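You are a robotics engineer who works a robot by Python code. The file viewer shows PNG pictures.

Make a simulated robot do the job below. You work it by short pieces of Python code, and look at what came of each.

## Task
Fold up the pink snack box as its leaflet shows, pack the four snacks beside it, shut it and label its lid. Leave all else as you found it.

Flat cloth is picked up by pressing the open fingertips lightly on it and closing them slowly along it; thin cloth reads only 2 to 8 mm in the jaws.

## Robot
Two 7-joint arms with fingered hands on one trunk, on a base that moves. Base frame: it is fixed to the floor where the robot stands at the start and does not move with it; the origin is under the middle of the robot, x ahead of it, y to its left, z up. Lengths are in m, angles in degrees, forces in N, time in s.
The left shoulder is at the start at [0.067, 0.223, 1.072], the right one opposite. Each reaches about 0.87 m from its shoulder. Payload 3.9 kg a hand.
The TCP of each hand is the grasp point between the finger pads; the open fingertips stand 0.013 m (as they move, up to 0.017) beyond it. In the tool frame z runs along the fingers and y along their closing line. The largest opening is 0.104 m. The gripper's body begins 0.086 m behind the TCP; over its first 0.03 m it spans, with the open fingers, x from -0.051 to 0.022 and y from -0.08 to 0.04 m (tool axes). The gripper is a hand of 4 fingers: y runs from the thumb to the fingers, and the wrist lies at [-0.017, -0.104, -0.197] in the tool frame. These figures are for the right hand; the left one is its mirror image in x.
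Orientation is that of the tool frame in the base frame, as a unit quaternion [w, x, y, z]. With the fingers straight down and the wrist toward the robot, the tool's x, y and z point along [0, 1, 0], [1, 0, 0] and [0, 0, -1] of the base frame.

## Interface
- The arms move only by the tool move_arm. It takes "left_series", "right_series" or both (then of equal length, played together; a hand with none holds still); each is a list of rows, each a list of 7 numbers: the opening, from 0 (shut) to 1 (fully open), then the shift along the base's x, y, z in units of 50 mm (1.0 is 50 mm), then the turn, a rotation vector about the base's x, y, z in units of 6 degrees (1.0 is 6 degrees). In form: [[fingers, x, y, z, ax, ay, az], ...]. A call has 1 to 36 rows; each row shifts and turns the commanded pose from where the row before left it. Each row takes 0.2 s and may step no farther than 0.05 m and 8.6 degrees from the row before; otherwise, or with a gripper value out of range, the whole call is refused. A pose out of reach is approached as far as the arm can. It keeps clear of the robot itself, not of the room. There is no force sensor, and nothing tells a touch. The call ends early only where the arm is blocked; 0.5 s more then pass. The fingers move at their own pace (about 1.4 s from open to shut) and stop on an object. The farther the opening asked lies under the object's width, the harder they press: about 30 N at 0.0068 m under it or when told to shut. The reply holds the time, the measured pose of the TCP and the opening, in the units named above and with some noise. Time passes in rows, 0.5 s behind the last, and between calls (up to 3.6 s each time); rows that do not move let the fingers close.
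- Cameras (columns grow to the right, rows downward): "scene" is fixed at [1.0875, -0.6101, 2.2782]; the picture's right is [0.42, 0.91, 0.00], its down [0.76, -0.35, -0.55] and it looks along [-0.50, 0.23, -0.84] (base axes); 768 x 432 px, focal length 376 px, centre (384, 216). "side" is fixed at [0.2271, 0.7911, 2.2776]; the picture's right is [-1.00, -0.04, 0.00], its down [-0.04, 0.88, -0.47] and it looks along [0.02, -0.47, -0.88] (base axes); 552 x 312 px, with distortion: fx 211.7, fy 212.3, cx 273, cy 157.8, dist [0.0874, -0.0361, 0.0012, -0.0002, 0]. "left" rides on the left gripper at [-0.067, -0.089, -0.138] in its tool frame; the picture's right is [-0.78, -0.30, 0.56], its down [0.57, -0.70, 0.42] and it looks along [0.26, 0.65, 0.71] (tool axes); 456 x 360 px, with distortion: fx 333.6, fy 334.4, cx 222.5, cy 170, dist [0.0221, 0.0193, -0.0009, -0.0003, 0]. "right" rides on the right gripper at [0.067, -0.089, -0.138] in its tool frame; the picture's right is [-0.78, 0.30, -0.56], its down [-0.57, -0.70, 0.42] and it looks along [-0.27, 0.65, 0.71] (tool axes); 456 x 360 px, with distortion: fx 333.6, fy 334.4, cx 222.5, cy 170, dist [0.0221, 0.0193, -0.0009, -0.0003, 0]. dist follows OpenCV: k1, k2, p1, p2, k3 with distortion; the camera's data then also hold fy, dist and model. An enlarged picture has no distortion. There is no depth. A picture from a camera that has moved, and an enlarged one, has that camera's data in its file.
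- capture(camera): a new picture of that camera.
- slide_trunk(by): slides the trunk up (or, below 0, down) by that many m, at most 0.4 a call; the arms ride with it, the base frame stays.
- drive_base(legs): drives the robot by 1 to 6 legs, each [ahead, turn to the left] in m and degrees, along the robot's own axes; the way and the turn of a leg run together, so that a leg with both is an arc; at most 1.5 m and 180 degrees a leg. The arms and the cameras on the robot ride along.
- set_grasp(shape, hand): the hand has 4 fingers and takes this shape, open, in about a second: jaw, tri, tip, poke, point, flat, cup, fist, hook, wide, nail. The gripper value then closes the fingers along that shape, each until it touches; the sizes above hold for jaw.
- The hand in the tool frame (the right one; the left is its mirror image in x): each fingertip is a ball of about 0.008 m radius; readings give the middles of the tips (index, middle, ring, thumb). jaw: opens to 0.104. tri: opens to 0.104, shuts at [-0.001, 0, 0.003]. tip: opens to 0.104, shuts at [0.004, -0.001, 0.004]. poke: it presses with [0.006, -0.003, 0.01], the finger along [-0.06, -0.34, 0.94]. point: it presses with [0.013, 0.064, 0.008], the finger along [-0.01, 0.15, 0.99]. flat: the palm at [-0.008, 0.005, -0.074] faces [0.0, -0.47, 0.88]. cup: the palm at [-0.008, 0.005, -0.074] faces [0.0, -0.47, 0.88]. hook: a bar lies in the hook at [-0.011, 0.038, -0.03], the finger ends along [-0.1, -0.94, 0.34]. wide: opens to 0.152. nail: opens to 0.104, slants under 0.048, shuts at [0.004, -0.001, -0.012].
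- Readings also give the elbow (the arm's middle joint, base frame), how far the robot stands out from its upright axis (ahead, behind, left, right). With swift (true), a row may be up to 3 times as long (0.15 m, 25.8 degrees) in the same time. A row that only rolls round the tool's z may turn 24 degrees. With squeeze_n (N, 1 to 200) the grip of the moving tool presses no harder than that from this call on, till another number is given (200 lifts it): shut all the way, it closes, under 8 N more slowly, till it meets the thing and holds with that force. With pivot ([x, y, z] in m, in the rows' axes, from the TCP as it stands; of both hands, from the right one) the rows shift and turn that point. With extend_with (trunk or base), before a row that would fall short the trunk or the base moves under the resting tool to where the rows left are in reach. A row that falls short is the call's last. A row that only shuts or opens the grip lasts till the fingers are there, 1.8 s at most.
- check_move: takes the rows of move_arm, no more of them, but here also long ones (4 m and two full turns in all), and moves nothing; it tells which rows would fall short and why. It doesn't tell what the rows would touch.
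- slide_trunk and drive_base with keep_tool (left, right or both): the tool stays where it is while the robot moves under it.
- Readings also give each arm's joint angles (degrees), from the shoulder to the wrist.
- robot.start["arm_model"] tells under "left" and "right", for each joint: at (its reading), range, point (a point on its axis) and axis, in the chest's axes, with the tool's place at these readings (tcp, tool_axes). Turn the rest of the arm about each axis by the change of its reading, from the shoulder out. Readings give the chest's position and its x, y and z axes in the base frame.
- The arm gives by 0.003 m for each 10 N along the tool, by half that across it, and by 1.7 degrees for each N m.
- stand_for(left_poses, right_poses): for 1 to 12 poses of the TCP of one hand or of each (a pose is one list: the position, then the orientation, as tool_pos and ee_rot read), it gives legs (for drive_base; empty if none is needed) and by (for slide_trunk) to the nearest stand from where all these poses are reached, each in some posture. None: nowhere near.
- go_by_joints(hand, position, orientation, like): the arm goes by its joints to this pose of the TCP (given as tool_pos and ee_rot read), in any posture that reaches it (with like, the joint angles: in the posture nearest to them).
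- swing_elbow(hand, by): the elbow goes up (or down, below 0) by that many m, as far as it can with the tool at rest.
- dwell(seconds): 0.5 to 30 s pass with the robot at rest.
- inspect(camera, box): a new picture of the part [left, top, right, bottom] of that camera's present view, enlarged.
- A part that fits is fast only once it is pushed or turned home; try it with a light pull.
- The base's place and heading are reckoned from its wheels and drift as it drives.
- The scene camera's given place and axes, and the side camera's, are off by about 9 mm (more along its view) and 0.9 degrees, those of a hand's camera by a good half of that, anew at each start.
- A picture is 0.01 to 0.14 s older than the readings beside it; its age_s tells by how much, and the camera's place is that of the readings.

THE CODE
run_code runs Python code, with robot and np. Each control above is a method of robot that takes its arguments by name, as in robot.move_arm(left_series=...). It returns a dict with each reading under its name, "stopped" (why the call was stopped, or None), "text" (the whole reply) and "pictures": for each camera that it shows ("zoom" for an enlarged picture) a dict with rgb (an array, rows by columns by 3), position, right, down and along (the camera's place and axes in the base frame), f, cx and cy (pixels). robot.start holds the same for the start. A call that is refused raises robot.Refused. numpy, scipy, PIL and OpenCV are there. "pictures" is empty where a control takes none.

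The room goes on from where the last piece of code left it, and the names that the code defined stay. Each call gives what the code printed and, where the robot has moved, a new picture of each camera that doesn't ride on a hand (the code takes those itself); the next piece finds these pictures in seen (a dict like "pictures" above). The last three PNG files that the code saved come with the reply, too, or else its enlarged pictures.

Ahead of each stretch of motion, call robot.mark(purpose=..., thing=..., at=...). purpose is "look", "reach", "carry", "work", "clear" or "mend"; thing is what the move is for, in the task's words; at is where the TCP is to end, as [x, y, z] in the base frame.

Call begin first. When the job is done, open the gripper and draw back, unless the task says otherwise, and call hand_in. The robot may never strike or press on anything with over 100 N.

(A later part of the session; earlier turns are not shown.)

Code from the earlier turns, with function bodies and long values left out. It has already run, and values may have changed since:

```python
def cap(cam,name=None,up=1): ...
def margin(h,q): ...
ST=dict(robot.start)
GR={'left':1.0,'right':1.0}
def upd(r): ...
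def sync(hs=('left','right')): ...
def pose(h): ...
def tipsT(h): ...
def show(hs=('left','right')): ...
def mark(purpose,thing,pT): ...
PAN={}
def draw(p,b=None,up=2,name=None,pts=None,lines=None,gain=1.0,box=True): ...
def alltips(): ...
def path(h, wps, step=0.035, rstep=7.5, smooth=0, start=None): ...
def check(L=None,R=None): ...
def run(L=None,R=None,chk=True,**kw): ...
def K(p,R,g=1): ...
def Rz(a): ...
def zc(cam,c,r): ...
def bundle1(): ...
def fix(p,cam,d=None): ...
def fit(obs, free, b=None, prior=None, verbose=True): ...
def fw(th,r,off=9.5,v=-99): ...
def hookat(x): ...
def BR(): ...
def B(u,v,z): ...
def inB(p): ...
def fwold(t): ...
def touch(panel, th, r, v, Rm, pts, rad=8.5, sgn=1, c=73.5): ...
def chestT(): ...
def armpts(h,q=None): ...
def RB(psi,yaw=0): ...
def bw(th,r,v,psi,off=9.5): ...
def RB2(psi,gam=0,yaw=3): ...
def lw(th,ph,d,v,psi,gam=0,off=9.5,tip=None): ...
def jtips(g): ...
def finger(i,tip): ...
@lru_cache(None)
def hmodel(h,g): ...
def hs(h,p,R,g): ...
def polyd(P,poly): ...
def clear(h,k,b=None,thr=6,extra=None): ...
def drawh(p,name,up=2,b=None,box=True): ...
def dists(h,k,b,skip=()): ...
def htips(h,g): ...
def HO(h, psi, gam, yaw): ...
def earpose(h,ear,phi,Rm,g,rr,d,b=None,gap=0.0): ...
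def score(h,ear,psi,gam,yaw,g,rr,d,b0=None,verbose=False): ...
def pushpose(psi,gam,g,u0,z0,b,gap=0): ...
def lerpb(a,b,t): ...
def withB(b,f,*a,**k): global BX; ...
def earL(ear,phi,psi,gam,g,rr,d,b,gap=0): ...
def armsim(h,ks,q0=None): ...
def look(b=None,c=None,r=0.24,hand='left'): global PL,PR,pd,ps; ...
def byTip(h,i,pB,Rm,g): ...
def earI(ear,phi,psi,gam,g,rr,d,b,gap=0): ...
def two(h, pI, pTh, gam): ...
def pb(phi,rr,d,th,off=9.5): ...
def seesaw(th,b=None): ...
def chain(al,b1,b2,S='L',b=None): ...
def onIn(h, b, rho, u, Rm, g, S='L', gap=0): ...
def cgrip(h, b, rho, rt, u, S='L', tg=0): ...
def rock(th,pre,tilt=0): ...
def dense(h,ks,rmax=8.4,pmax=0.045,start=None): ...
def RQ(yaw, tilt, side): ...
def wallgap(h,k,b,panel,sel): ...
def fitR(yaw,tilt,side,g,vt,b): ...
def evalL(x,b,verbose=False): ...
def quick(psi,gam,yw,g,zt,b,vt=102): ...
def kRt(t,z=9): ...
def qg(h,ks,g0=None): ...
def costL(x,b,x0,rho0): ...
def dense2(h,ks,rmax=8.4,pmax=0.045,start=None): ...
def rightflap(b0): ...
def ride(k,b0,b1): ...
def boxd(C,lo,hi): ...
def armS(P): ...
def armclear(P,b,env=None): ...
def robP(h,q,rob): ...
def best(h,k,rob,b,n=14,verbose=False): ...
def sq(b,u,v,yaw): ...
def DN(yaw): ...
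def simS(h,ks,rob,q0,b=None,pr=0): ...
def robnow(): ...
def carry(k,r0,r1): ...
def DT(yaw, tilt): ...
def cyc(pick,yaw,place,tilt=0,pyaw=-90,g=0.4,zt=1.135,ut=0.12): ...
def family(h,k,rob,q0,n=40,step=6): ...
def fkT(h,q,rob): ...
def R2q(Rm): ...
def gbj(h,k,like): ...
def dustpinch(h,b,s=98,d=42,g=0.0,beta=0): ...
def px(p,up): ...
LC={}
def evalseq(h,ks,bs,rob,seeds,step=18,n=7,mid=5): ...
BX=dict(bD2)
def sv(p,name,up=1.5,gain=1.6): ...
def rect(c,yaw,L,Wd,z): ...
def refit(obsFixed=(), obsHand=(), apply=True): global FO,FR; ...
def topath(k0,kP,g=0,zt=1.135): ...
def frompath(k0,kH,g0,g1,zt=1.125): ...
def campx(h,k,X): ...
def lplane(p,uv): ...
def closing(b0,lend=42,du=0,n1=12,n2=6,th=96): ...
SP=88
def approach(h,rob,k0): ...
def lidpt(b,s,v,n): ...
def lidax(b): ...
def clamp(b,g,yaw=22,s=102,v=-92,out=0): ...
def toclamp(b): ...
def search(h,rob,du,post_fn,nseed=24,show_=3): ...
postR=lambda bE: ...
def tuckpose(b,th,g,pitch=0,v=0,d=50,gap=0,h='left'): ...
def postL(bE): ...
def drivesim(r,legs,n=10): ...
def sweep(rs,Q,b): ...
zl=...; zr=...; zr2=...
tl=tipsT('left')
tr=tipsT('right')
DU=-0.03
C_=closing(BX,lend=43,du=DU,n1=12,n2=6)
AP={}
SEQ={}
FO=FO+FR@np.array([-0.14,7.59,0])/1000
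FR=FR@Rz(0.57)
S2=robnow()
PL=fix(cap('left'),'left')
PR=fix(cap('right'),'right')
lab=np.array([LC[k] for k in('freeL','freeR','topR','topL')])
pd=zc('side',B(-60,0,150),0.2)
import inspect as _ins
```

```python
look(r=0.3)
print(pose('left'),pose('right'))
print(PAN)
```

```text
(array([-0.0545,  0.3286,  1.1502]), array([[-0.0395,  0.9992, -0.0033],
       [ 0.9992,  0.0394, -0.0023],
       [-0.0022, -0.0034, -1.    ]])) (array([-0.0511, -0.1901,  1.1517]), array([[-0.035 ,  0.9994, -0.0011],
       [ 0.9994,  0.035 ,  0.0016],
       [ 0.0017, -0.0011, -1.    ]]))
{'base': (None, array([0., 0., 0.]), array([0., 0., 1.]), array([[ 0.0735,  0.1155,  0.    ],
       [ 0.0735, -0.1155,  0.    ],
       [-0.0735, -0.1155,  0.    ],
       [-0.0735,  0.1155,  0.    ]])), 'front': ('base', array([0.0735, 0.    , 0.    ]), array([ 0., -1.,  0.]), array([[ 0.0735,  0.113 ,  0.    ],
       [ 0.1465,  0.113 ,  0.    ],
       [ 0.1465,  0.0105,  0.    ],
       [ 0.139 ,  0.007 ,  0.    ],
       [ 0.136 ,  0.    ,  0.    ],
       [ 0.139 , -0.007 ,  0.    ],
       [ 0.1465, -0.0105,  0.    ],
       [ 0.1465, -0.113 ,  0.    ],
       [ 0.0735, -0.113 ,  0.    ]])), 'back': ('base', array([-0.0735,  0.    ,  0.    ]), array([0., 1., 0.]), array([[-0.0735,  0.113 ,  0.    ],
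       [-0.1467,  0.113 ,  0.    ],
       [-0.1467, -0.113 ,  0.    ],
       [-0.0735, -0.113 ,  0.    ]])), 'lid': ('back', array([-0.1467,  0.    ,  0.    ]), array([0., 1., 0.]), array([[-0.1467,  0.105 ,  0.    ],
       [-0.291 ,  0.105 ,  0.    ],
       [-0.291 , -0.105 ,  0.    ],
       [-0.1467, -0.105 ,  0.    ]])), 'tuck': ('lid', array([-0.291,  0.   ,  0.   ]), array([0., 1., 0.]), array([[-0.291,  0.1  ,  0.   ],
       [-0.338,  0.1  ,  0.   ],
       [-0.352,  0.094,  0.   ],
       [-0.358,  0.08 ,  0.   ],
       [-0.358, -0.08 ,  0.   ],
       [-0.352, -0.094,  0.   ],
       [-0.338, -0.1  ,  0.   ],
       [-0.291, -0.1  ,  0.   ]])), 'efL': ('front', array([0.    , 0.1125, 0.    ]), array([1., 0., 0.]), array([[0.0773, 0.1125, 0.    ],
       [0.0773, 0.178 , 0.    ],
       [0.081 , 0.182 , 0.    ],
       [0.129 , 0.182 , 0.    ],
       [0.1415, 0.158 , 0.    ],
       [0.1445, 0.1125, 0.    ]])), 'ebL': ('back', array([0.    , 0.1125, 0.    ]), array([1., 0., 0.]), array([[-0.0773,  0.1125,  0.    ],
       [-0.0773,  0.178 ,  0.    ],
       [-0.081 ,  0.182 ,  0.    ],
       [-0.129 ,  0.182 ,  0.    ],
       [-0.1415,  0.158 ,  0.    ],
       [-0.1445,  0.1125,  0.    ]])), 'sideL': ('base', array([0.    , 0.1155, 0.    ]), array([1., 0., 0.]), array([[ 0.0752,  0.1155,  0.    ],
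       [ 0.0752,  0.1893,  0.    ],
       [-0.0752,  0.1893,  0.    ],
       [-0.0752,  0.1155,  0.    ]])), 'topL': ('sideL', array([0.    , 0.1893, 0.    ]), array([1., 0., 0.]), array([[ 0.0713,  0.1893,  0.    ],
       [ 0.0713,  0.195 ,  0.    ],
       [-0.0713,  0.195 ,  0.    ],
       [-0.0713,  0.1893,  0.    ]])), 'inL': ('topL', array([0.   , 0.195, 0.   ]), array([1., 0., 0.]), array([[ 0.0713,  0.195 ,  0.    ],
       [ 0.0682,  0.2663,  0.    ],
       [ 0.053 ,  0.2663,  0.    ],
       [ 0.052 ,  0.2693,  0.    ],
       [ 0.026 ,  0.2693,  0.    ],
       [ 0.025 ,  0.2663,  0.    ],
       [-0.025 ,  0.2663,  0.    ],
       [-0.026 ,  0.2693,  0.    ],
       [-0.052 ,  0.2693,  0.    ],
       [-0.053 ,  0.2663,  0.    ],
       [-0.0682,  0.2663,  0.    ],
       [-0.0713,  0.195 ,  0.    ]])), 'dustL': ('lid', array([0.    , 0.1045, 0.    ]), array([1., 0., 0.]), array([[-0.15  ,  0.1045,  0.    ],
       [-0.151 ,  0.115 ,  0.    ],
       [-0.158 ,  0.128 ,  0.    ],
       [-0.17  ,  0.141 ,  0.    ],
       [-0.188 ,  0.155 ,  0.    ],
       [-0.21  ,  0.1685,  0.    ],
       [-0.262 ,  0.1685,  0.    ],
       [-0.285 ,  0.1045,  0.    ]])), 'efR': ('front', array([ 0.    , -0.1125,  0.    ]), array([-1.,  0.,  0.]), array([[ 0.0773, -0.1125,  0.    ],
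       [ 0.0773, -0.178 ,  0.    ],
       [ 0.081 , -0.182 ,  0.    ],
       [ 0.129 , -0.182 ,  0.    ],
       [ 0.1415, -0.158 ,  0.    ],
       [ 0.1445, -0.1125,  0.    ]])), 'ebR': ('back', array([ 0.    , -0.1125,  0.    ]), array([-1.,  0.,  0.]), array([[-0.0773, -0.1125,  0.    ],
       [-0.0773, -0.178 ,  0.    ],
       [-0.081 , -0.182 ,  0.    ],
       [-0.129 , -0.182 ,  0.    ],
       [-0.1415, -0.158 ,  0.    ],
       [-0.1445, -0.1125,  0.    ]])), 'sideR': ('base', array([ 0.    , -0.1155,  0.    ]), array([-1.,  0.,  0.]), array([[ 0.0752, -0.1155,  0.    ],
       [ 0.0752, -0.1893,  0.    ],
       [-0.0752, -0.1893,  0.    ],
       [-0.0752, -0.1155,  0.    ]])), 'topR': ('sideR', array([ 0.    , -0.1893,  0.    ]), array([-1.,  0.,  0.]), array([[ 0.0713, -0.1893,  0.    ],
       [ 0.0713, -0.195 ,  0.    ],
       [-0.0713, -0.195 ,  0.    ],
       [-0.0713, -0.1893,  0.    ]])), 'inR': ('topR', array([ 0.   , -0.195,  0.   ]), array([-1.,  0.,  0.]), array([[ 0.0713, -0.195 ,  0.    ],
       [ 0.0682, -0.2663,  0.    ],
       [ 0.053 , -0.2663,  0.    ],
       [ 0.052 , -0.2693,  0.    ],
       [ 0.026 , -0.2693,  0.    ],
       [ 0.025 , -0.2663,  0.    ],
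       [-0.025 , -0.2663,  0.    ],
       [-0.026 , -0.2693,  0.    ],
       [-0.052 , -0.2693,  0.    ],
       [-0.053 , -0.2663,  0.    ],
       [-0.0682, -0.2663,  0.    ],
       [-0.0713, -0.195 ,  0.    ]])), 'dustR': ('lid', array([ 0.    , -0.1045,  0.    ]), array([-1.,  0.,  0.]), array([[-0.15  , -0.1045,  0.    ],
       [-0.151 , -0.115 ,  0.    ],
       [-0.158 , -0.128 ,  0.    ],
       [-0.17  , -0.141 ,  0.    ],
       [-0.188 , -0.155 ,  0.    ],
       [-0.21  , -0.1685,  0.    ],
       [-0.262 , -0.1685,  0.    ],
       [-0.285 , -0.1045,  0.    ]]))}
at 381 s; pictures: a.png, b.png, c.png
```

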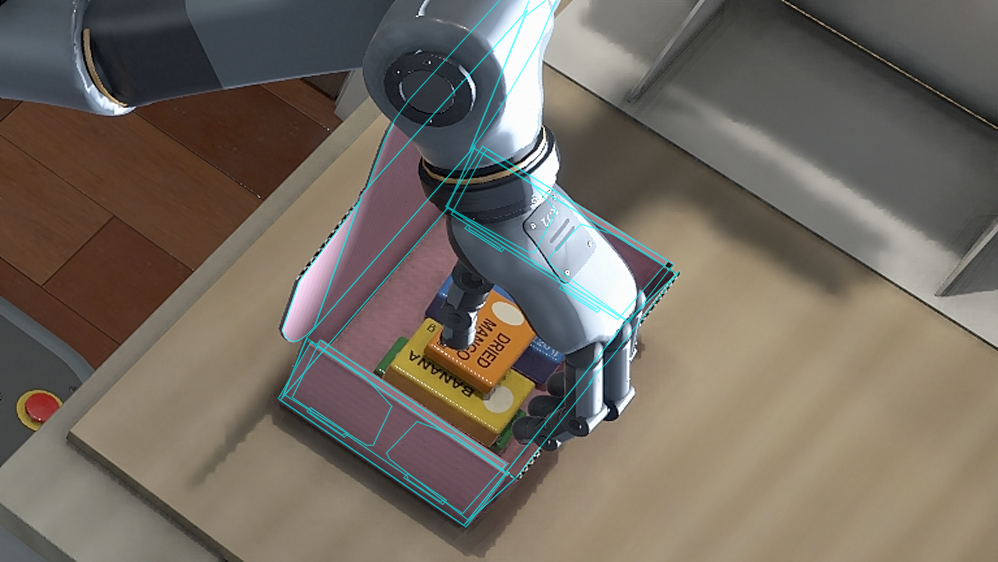

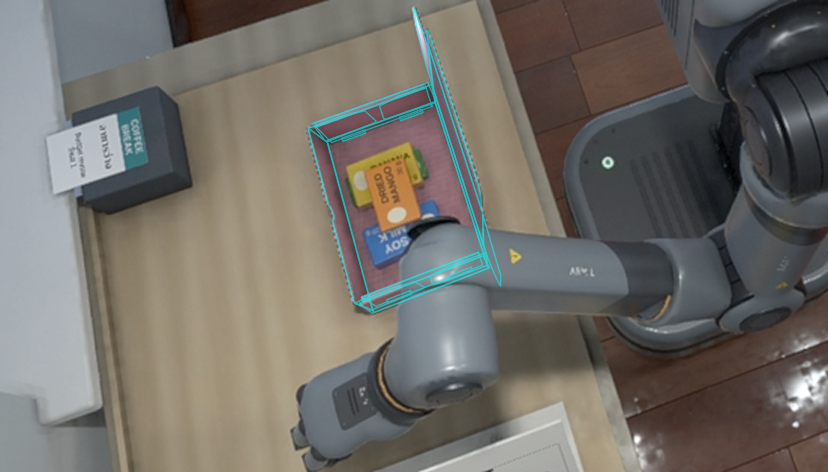

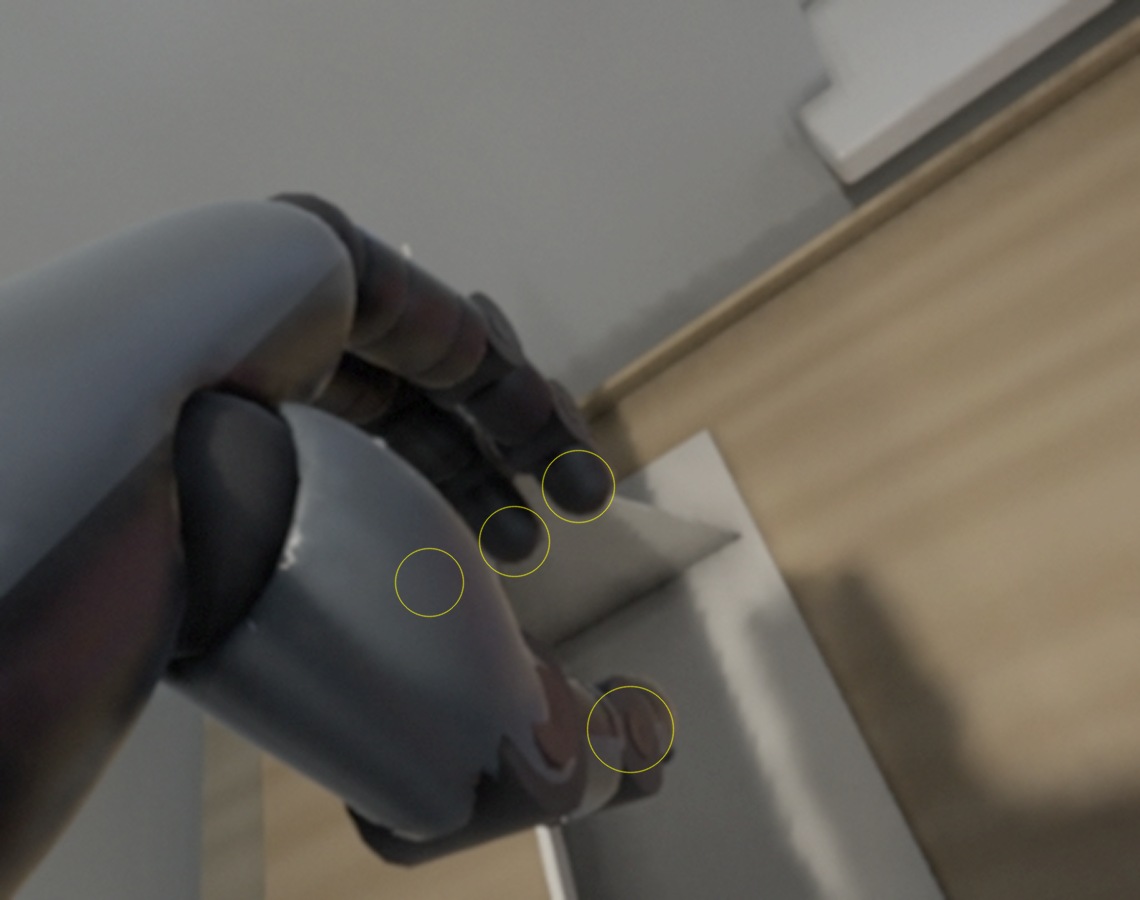

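```python
p=zc('scene',(0.0,0.43,0.96),0.27);sv(p,'a.png',1.6,1.2)
DU=-0.03;SP=88
C_=closing(BX,lend=43,du=DU,n1=12,n2=6)
AP={};SEQ={}
rob=robnow()
for h in('left','right'):
    Rr=dustpinch(h,BX,s=SP)[1]
    AP[h]=path(h,[(dustpinch(h,BX,s=158,d=78)[0]+[0.055,0,0],Rr,0.35),(dustpinch(h,BX,s=150,d=52)[0]+[0.002,0,0],Rr,0.35),(dustpinch(h,BX,s=122,d=44)[0],Rr,0.35),dustpinch(h,BX,s=SP,g=0.35)],step=0.033,smooth=1)
    SEQ[h]=[dustpinch(h,c,s=SP) for c in C_]
    print(h,len(AP[h]))
    for k in AP[h]: print(np.round(inB(k[0]),0) if 'inB' in globals() else k[0])
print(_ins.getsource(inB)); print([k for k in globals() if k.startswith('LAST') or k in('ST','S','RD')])
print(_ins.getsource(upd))
```

```text
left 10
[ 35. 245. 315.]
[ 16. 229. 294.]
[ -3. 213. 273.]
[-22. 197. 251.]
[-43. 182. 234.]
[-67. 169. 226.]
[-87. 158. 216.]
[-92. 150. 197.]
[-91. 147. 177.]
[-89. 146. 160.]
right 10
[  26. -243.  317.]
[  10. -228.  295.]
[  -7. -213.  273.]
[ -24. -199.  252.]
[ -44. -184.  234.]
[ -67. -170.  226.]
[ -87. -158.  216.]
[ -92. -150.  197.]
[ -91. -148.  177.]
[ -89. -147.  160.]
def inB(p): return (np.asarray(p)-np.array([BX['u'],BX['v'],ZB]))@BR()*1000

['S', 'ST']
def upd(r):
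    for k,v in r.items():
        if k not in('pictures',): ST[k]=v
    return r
at 381 s; pictures: a.png
```

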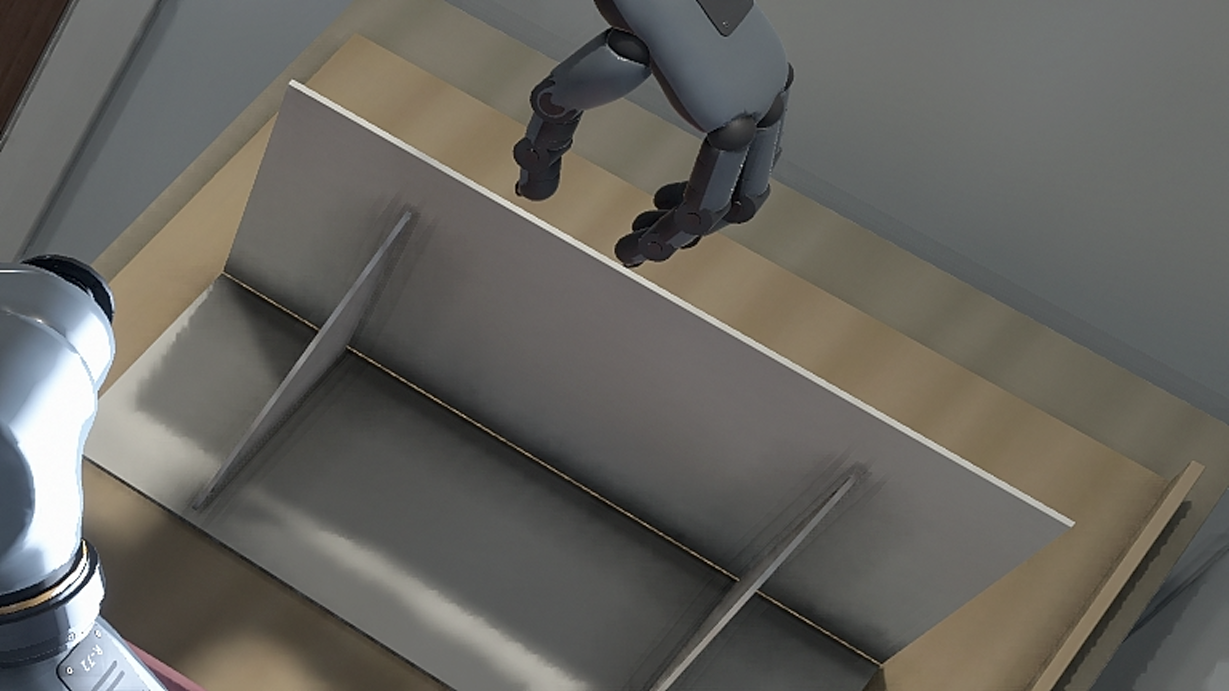

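```python
p=zc('side',(0.0,0.45,0.96),0.26);sv(p,'a.png',2.2,1.1)
print(ST.keys())
```

```text
dict_keys(['stopped', 'text', 'clock', 'left_tool_pos', 'left_ee_rot', 'left_width', 'left_shape', 'left_fingertips', 'left_joint angles', 'left_elbow', 'right_tool_pos', 'right_ee_rot', 'right_width', 'right_shape', 'right_fingertips', 'right_joint angles', 'right_elbow', 'trunk travel left (down, up)', 'robot x, y, heading', 'stands out', 'chest position', 'chest axes', 'pictures', 'arm_model', "left joints allow a turn about the tool's z of", "right joints allow a turn about the tool's z of", 'taken', 'stopped in leg 1'])
at 381 s; pictures: a.png
```

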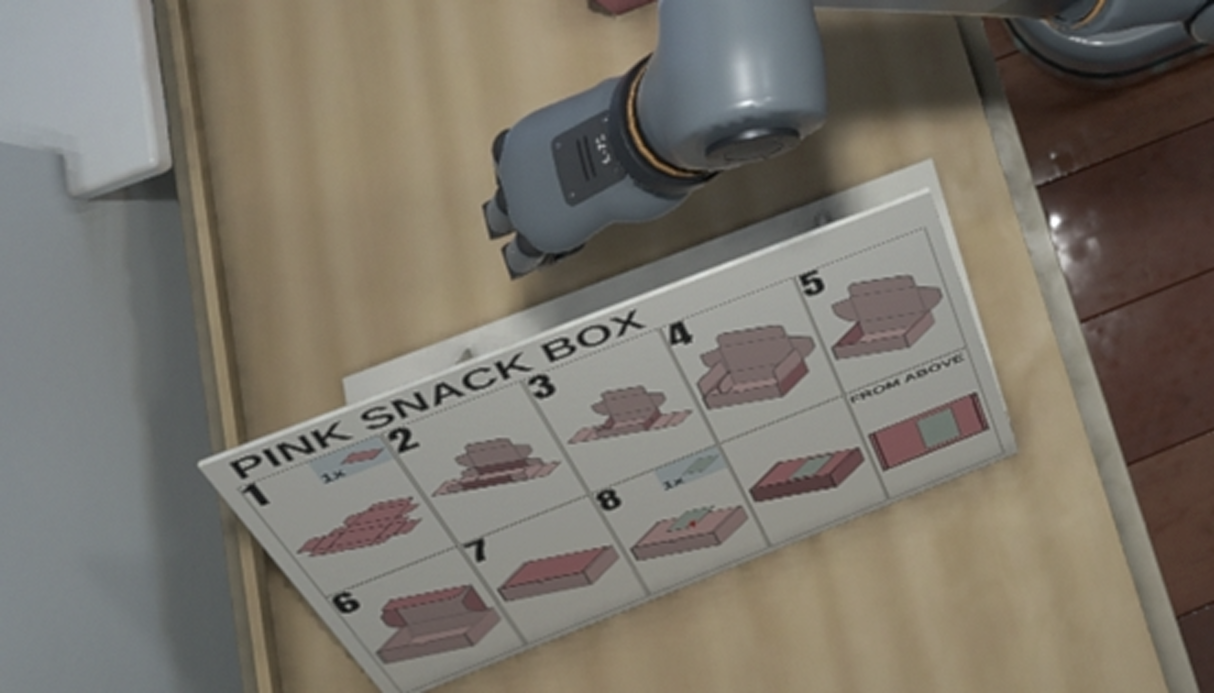

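```python
for h in('left','right'):
    q0=ST[h+'_joint angles']
    o=simS(h,AP[h]+SEQ[h],rob,q0,[BX]*len(AP[h])+C_,pr=3)
    for i,k in enumerate(AP[h]): print(i,clear(h,k))
check(AP['left'],AP['right'])
```

```text
0 [-0.07  0.31  1.13] [ -3   9  -9 133   0 -92  13] e0.000 m10 148 leaf/fore [-0.47  0.33  1.12]
3 [-0.13  0.26  1.06] [-23   7 -23 136 -14 -72  17] e0.000 m7 157 leaf/fore [-0.57  0.31  1.14]
6 [-0.19  0.22  1.03] [-40   7 -35 136 -29 -58  24] e0.000 m7 136 tuck/fore [-0.66  0.29  1.17]
9 [-0.19  0.21  0.97] [-41   6 -34 126 -32 -49  28] e0.000 m17 101 tuck/fore [-0.66  0.29  1.18]
12 [-0.18  0.21  0.98] [-33  18 -33 129 -14 -50  16] e0.000 m15 103 tuck/fore [-0.63  0.35  1.17]
15 [-0.17  0.2   0.98] [-21  35 -33 130  11 -50   1] e0.000 m13 96 leaf/fore [-0.57  0.44  1.18]
18 [-0.16  0.19  0.98] [ -6  49 -38 129  37 -49 -17] e0.000 m15 78 leaf/fore [-0.49  0.5   1.21]
21 [-0.15  0.17  0.98] [  9  53 -45 125  60 -54 -39] e0.000 m19 81 leaf/fore [-0.42  0.51  1.23]
24 [-0.14  0.17  0.97] [ 23  47 -47 107  84 -67 -50] e0.000 m37 71 leaf/fore [-0.35  0.48  1.23]
27 [-0.12  0.17  0.94] [ 35  34 -49  75 100 -83 -55] e0.000 m31 45 leaf/fore [-0.29  0.41  1.22]
28 [-0.12  0.17  0.93] [ 39  27 -49  60 103 -89 -58] e0.000 m25 43 leaf/fore [-0.27  0.38  1.22]
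0 []
1 []
2 []
3 []
4 []
5 []
6 []
7 []
8 []
9 []
0 [-0.07 -0.18  1.13] [ -3   9  -6 133   4 -92   9] e0.000 m10 202 tuck/fore [-0.46 -0.19  1.12]
3 [-0.12 -0.13  1.07] [-23   6 -19 136  -9 -72  12] e0.000 m7 159 tuck/fore [-0.57 -0.17  1.13]
6 [-0.18 -0.09  1.03] [-40   5 -31 137 -23 -58  16] e0.000 m6 137 tuck/fore [-0.65 -0.15  1.17]
9 [-0.19 -0.08  0.97] [-41   4 -31 127 -26 -48  19] e0.000 m16 101 tuck/fore [-0.65 -0.14  1.18]
12 [-0.17 -0.08  0.98] [-34  16 -29 130  -8 -50   8] e0.000 m14 103 tuck/fore [-0.63 -0.21  1.17]
15 [-0.16 -0.07  0.98] [-22  34 -29 130  18 -51  -7] e0.000 m13 105 tuck/fore [-0.56 -0.3   1.18]
18 [-0.15 -0.06  0.98] [ -8  47 -33 128  42 -52 -25] e0.000 m16 105 tuck/fore [-0.49 -0.35  1.2 ]
21 [-0.15 -0.04  0.98] [  6  51 -39 123  63 -58 -46] e0.000 m20 104 tuck/fore [-0.42 -0.37  1.22]
24 [-0.13 -0.03  0.97] [ 21  44 -42 105  83 -73 -53] e0.000 m38 104 tuck/fore [-0.35 -0.33  1.22]
27 [-0.12 -0.03  0.94] [ 34  31 -45  72  97 -88 -57] e0.000 m27 99 tuck/fore [-0.29 -0.27  1.22]
28 [-0.12 -0.03  0.93] [ 39  25 -46  57 100 -93 -60] e0.000 m21 95 tuck/fore [-0.27 -0.23  1.22]
0 []
1 []
2 []
3 []
4 []
5 []
6 []
7 []
8 []
9 []
every row is in reach
at 381 s; pictures: scene, side
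```

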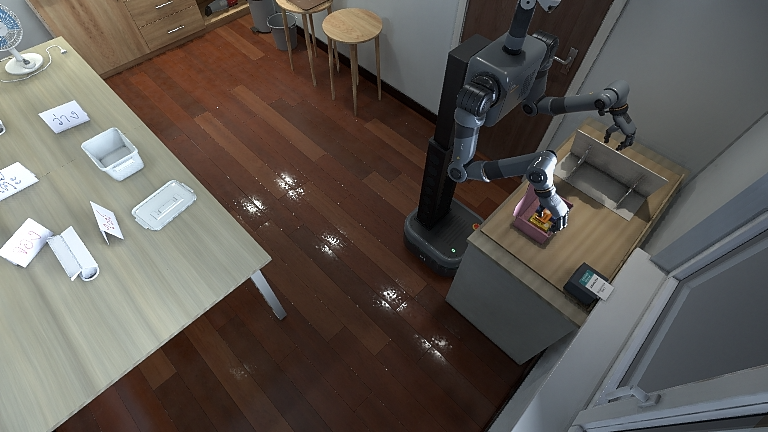

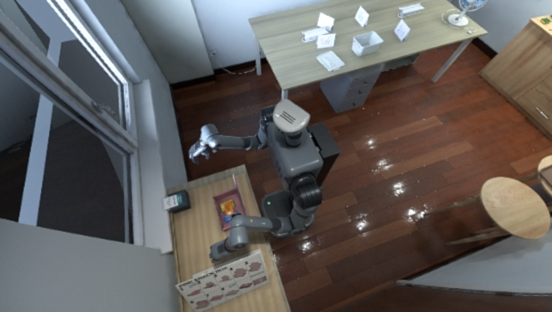

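```python
mark('reach','dust flaps of the pink snack box',AP['right'][-1][0])
run(AP['left'][:7],AP['right'][:7],squeeze_n=200)
show() if 'show' in globals() else None
ps=zc('scene',(-0.15,0.066,0.95),0.3);pd=zc('side',(-0.15,0.066,0.95),0.3);PL=fix(cap('left'),'left');PR=fix(cap('right'),'right')
draw(ps,BX,name='a.png',up=1.4,gain=1.3,pts=alltips());draw(PL,BX,name='b.png',up=2.2,gain=1.3,pts=alltips());draw(PR,BX,name='c.png',up=2.2,gain=1.3,pts=alltips())
```

```text
t 383.7 stopped None robot [0.1107, 0.2766, 22.4] chest [0.1125, 0.2766, 1.4116]
left jaw p [-0.1917  0.2215  1.0308] err mm [0.4 0.4 1.2] rot err [-0.1 -0.1  0.2] w 0.0371 q [-37.8, 12.5, -35.7, 136.9, -28.4, -59.8, 29.0] elb [-0.65  0.32  1.17]
   tips [[-164.3, 213.7, 1030.2], [-166.4, 233.4, 1029.3], [-166.5, 255.5, 1033.5], [-217.2, 220.2, 1025.3]]
right jaw p [-0.1831 -0.0943  1.0311] err mm [ 0.8 -0.   1.5] rot err [-0.   0.1 -0.1] w 0.0361 q [-37.1, 13.0, -32.5, 137.5, -22.9, -59.2, 24.5] elb [-0.64 -0.19  1.17]
   tips [[-157.0, -84.5, 1030.0], [-156.3, -104.8, 1029.1], [-157.2, -125.4, 1033.6], [-210.7, -94.4, 1025.6]]
at 384 s; pictures: scene, side, a.png, b.png, c.png
```

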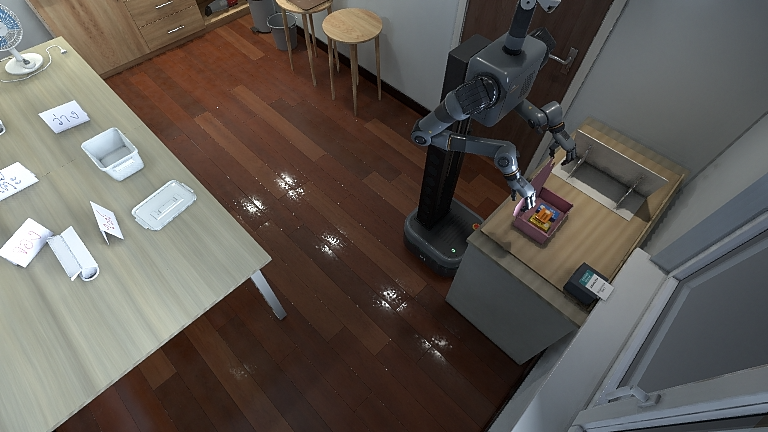

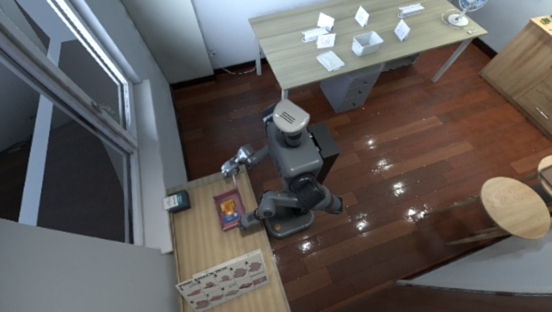

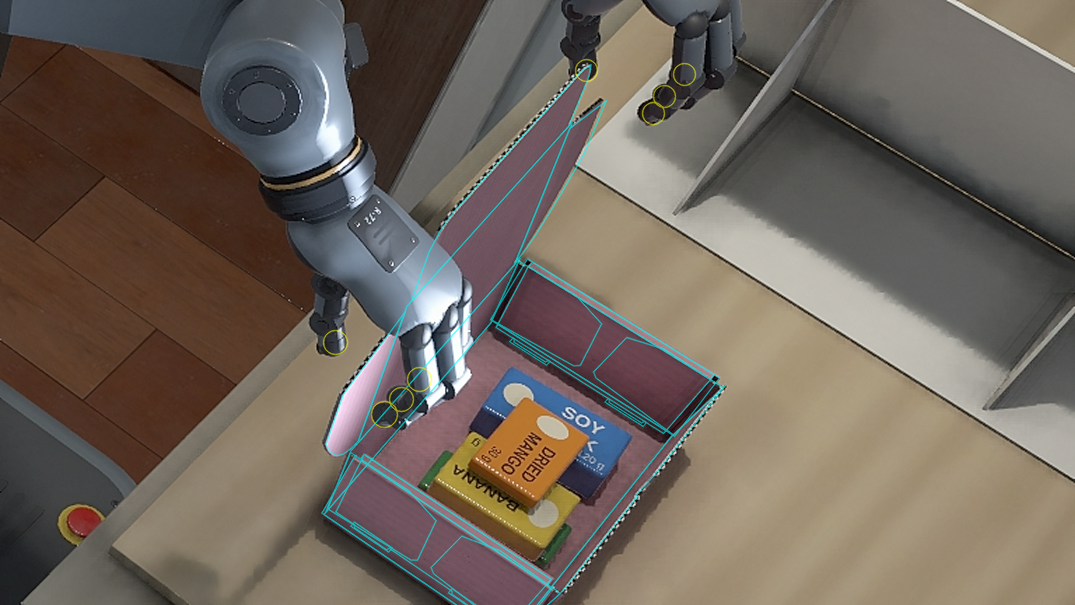

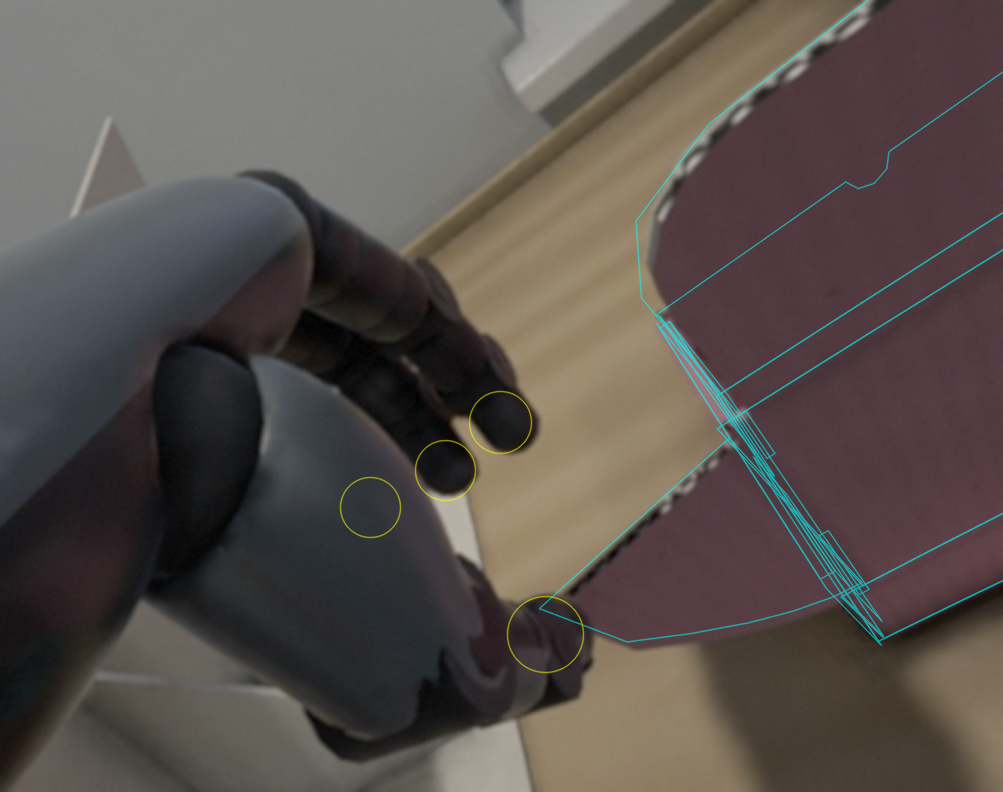

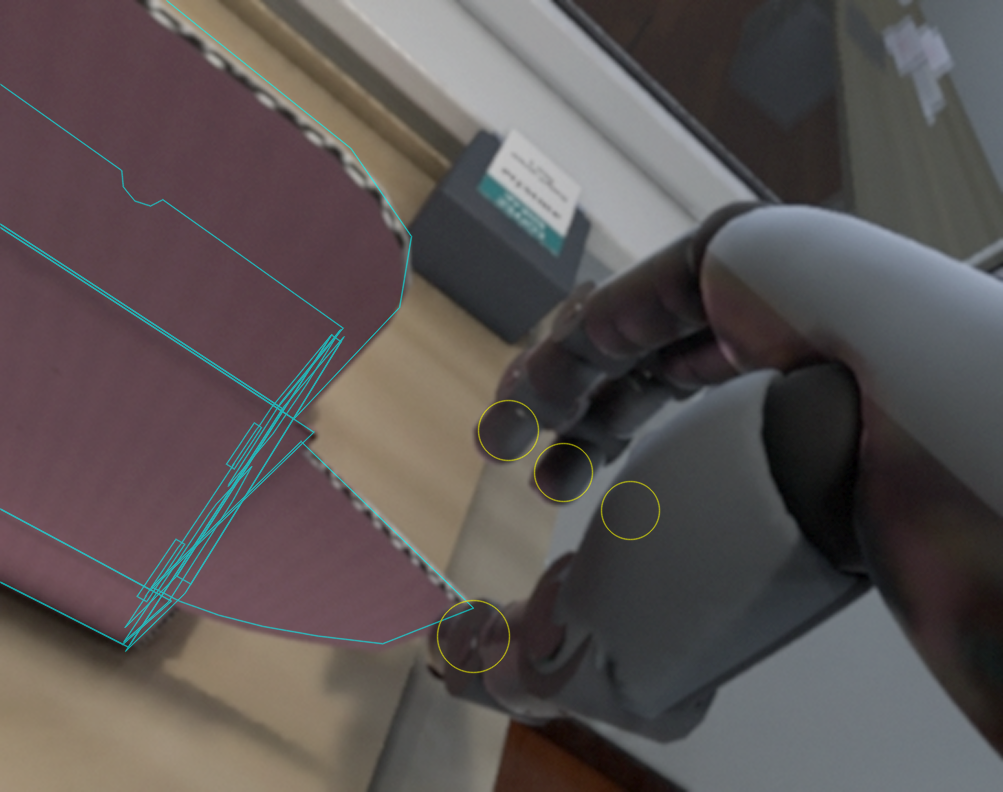

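```python
A={h:AP[h][7:]+[K(AP[h][-1][0],AP[h][-1][1],0.0)]*4 for h in AP}
for h in A:
    A[h][2]=K(A[h][2][0],A[h][2][1],0.25)
run(A['left'],A['right'],squeeze_n=200)
show()
ps=zc('scene',(-0.15,0.066,0.95),0.3);pd=zc('side',(-0.15,0.066,0.95),0.3);PL=fix(cap('left'),'left');PR=fix(cap('right'),'right')
draw(ps,BX,name='a.png',up=1.4,gain=1.3,pts=alltips());draw(PL,BX,name='b.png',up=2.2,gain=1.3,pts=alltips());draw(PR,BX,name='c.png',up=2.2,gain=1.3,pts=alltips())
```

```text
t 387.5 stopped None robot [0.1107, 0.2766, 22.4] chest [0.1124, 0.2768, 1.412]
left jaw p [-0.1938  0.2116  0.9748] err mm [0.1 1.5 0.8] rot err [-0.1 -0.1  0.2] w 0.0 q [-38.7, 11.0, -35.2, 126.7, -32.1, -50.2, 33.5] elb [-0.65  0.31  1.18]
   tips [[-187.2, 205.3, 971.8], [-186.7, 222.7, 971.5], [-194.6, 240.2, 974.7], [-200.0, 212.2, 971.7]]
right jaw p [-0.1858 -0.0813  0.9736] err mm [ 0.5  1.5 -0.4] rot err [-0.   0.1 -0.1] w 0.0 q [-37.5, 13.0, -33.0, 127.4, -26.7, -49.7, 30.2] elb [-0.64 -0.19  1.18]
   tips [[-180.6, -74.9, 970.4], [-179.9, -92.7, 970.2], [-185.2, -110.1, 973.5], [-193.9, -82.9, 970.8]]
at 388 s; pictures: scene, side, a.png, b.png, c.png
```

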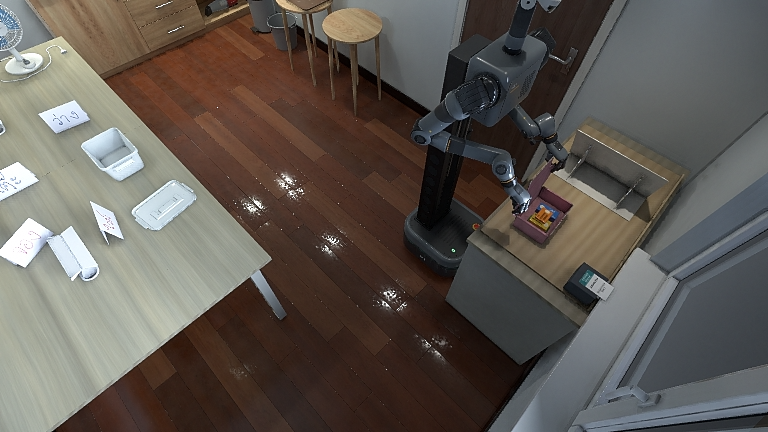

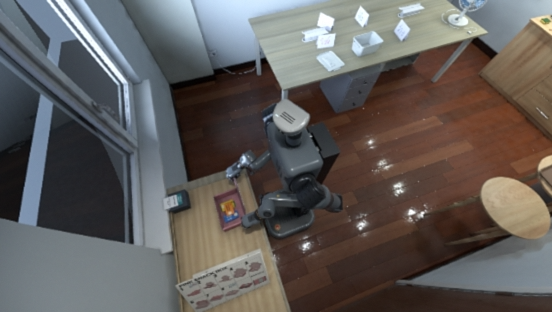

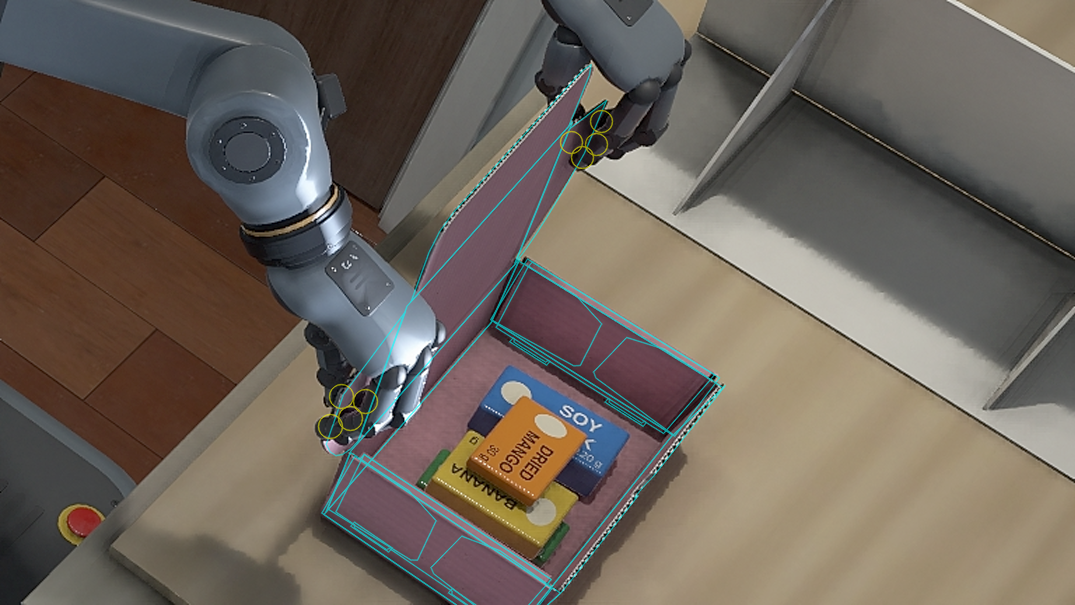

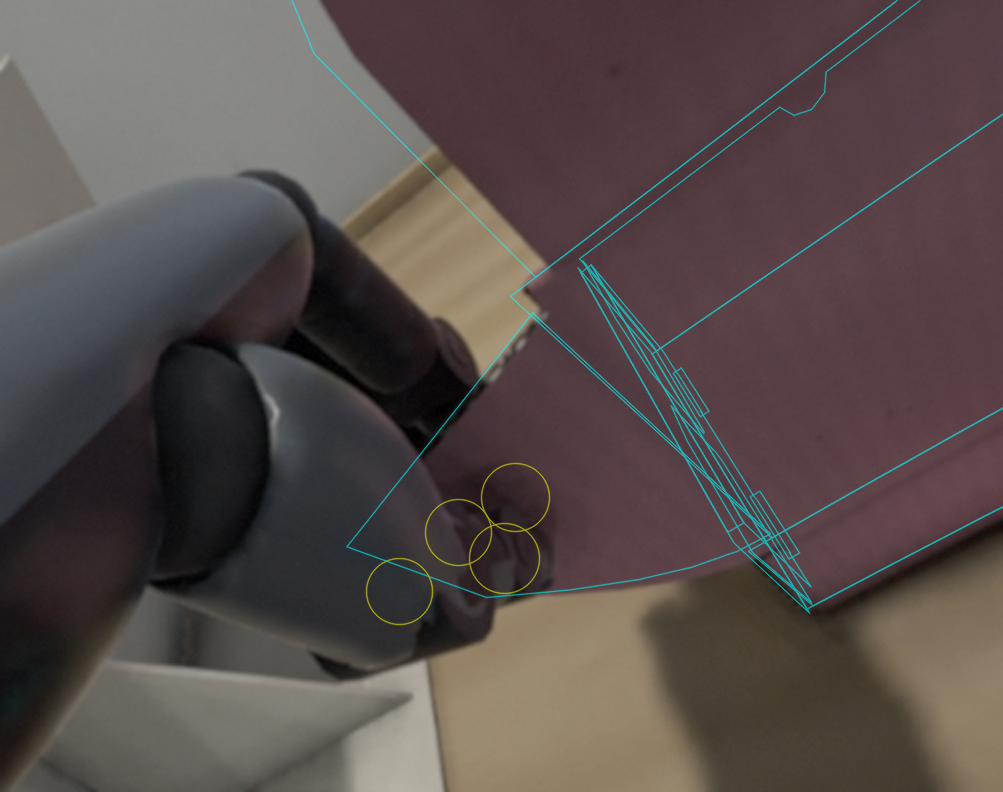

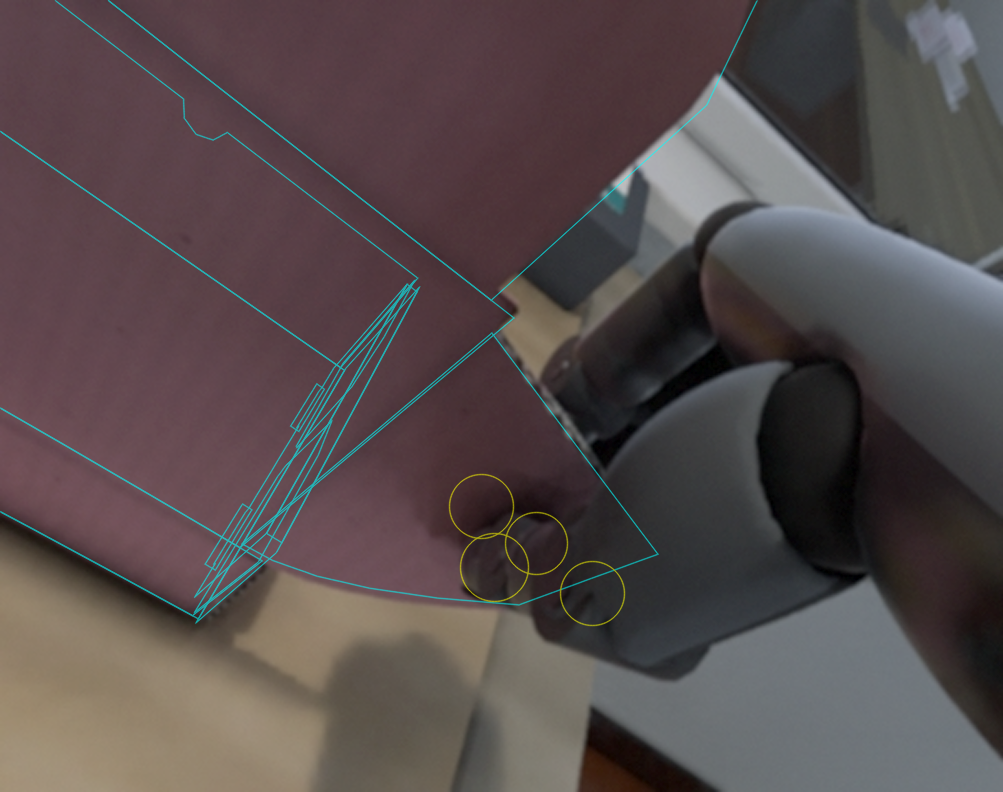

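```python
mark('work','dust flaps of the pink snack box',SEQ['right'][12][0])
run(dense2('left',SEQ['left'][1:13]),dense2('right',SEQ['right'][1:13]))
show()
def look2(b,c=(-0.12,0.066,0.92),r=0.3):
    global ps,pd,PL,PR
    ps=zc('scene',c,r);pd=zc('side',c,r);PL=fix(cap('left'),'left');PR=fix(cap('right'),'right')
    draw(ps,b,name='a.png',up=1.4,gain=1.3,pts=alltips());draw(PL,b,name='b.png',up=2.2,gain=1.3,pts=alltips());draw(PR,b,name='c.png',up=2.2,gain=1.3,pts=alltips())
look2(C_[12])
```

```text
t 390.6 stopped None robot [0.1107, 0.2766, 22.4] chest [0.1138, 0.2771, 1.4121]
left jaw p [-0.1509  0.1669  0.9807] err mm [0.4 2.1 2.3] rot err [-0.2 -0.1 -0.1] w 0.0 q [17.4, 57.1, -50.9, 123.3, 67.6, -52.4, -45.0] elb [-0.38  0.52  1.25]
   tips [[-157.4, 161.3, 976.3], [-139.9, 160.3, 977.8], [-122.5, 164.5, 983.7], [-150.5, 173.9, 978.3]]
right jaw p [-0.1477 -0.0357  0.9795] err mm [-1.7 -0.3  1.1] rot err [ 0.2 -0.1 -0.1] w 0.0 q [17.7, 57.9, -50.1, 122.4, 71.0, -53.0, -49.2] elb [-0.38 -0.38  1.25]
   tips [[-154.1, -31.5, 975.1], [-136.6, -28.9, 976.7], [-119.3, -32.1, 982.6], [-146.7, -44.0, 977.6]]
at 391 s; pictures: scene, side, a.png, b.png, c.png
```

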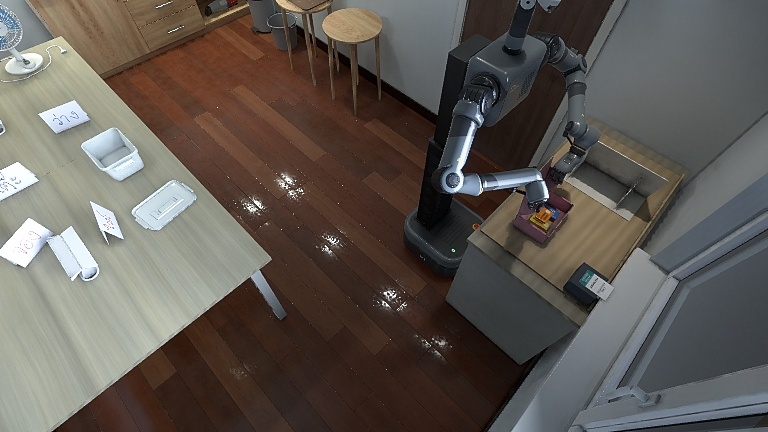

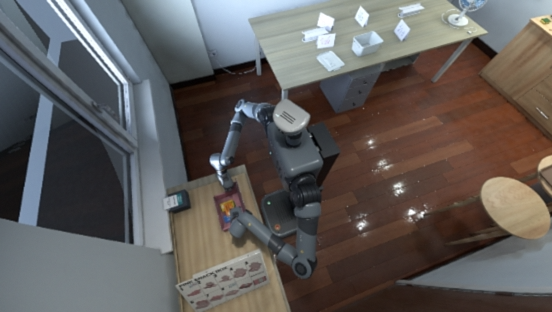

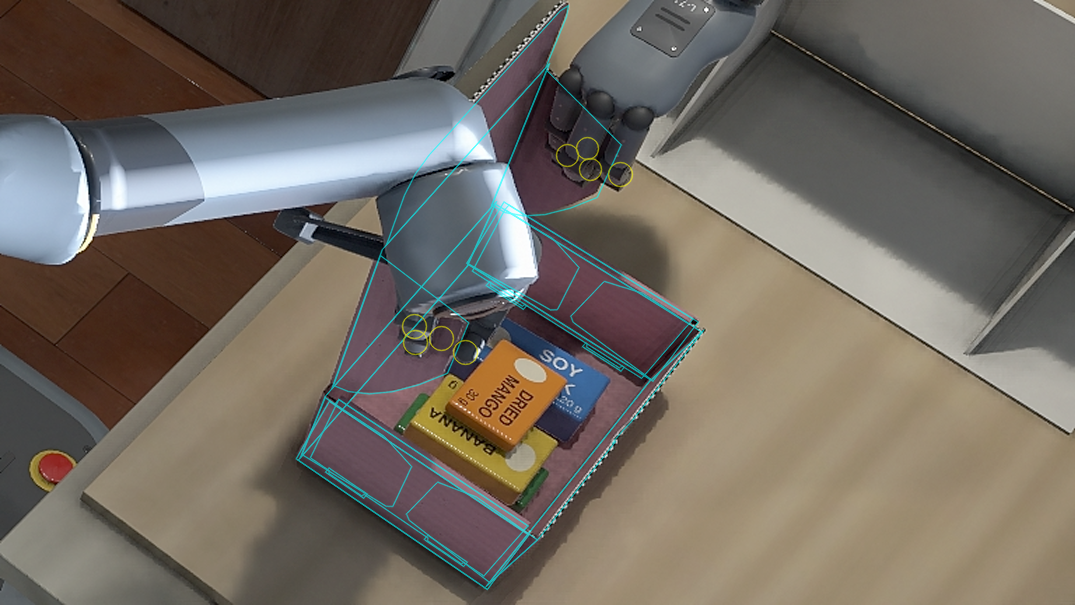

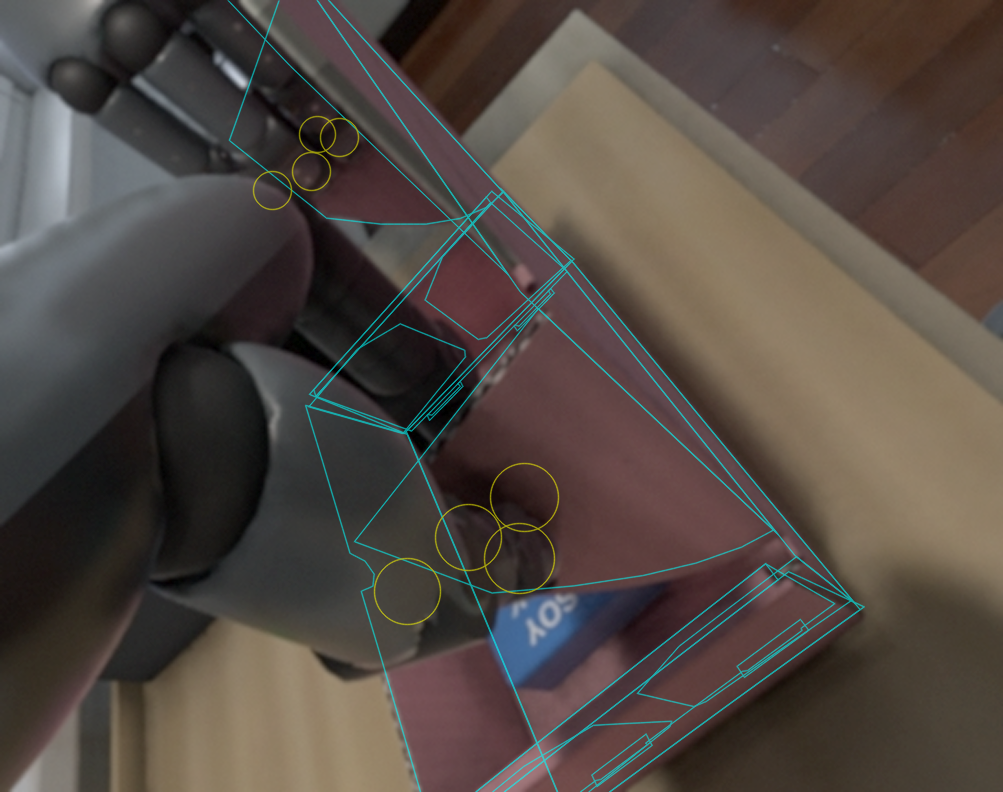

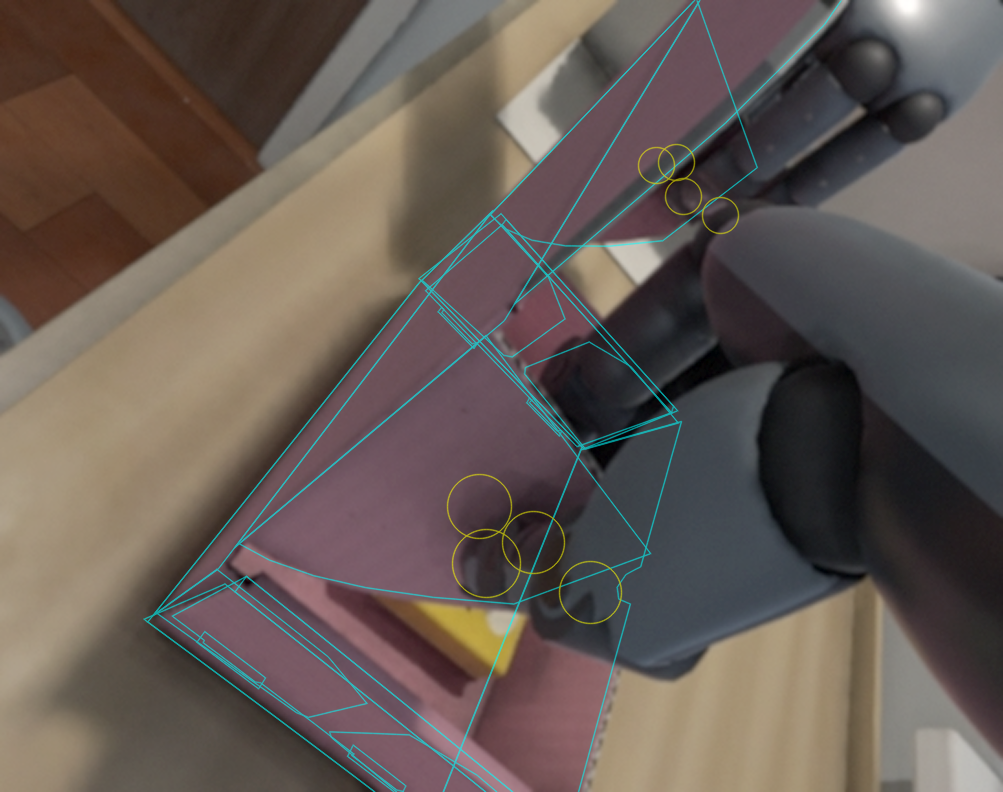

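```python
mark('work','lid of the pink snack box',SEQ['right'][-1][0])
run(dense2('left',SEQ['left'][13:]),dense2('right',SEQ['right'][13:]))
show()
look2(C_[-1])
```

```text
t 392.2 stopped None robot [0.1106, 0.2766, 22.4] chest [0.1138, 0.2781, 1.412]
left jaw p [-0.1227  0.167   0.9282] err mm [0.  0.7 1. ] rot err [-0.3  0.3 -0.1] w 0.0 q [39.8, 28.5, -51.8, 60.6, 106.0, -88.1, -58.4] elb [-0.27  0.39  1.23]
   tips [[-130.4, 161.4, 930.0], [-117.2, 160.2, 918.3], [-101.0, 164.3, 909.7], [-124.2, 173.9, 926.1]]
right jaw p [-0.1154 -0.0335  0.9291] err mm [2.1 0.4 1.9] rot err [-0.1  0.   0.1] w 0.0 q [41.5, 27.4, -52.4, 57.5, 105.7, -90.1, -60.6] elb [-0.26 -0.24  1.23]
   tips [[-123.1, -29.4, 930.6], [-110.0, -29.1, 919.9], [-93.6, -30.0, 910.6], [-115.9, -41.8, 927.3]]
at 392 s; pictures: scene, side, a.png, b.png, c.png
```

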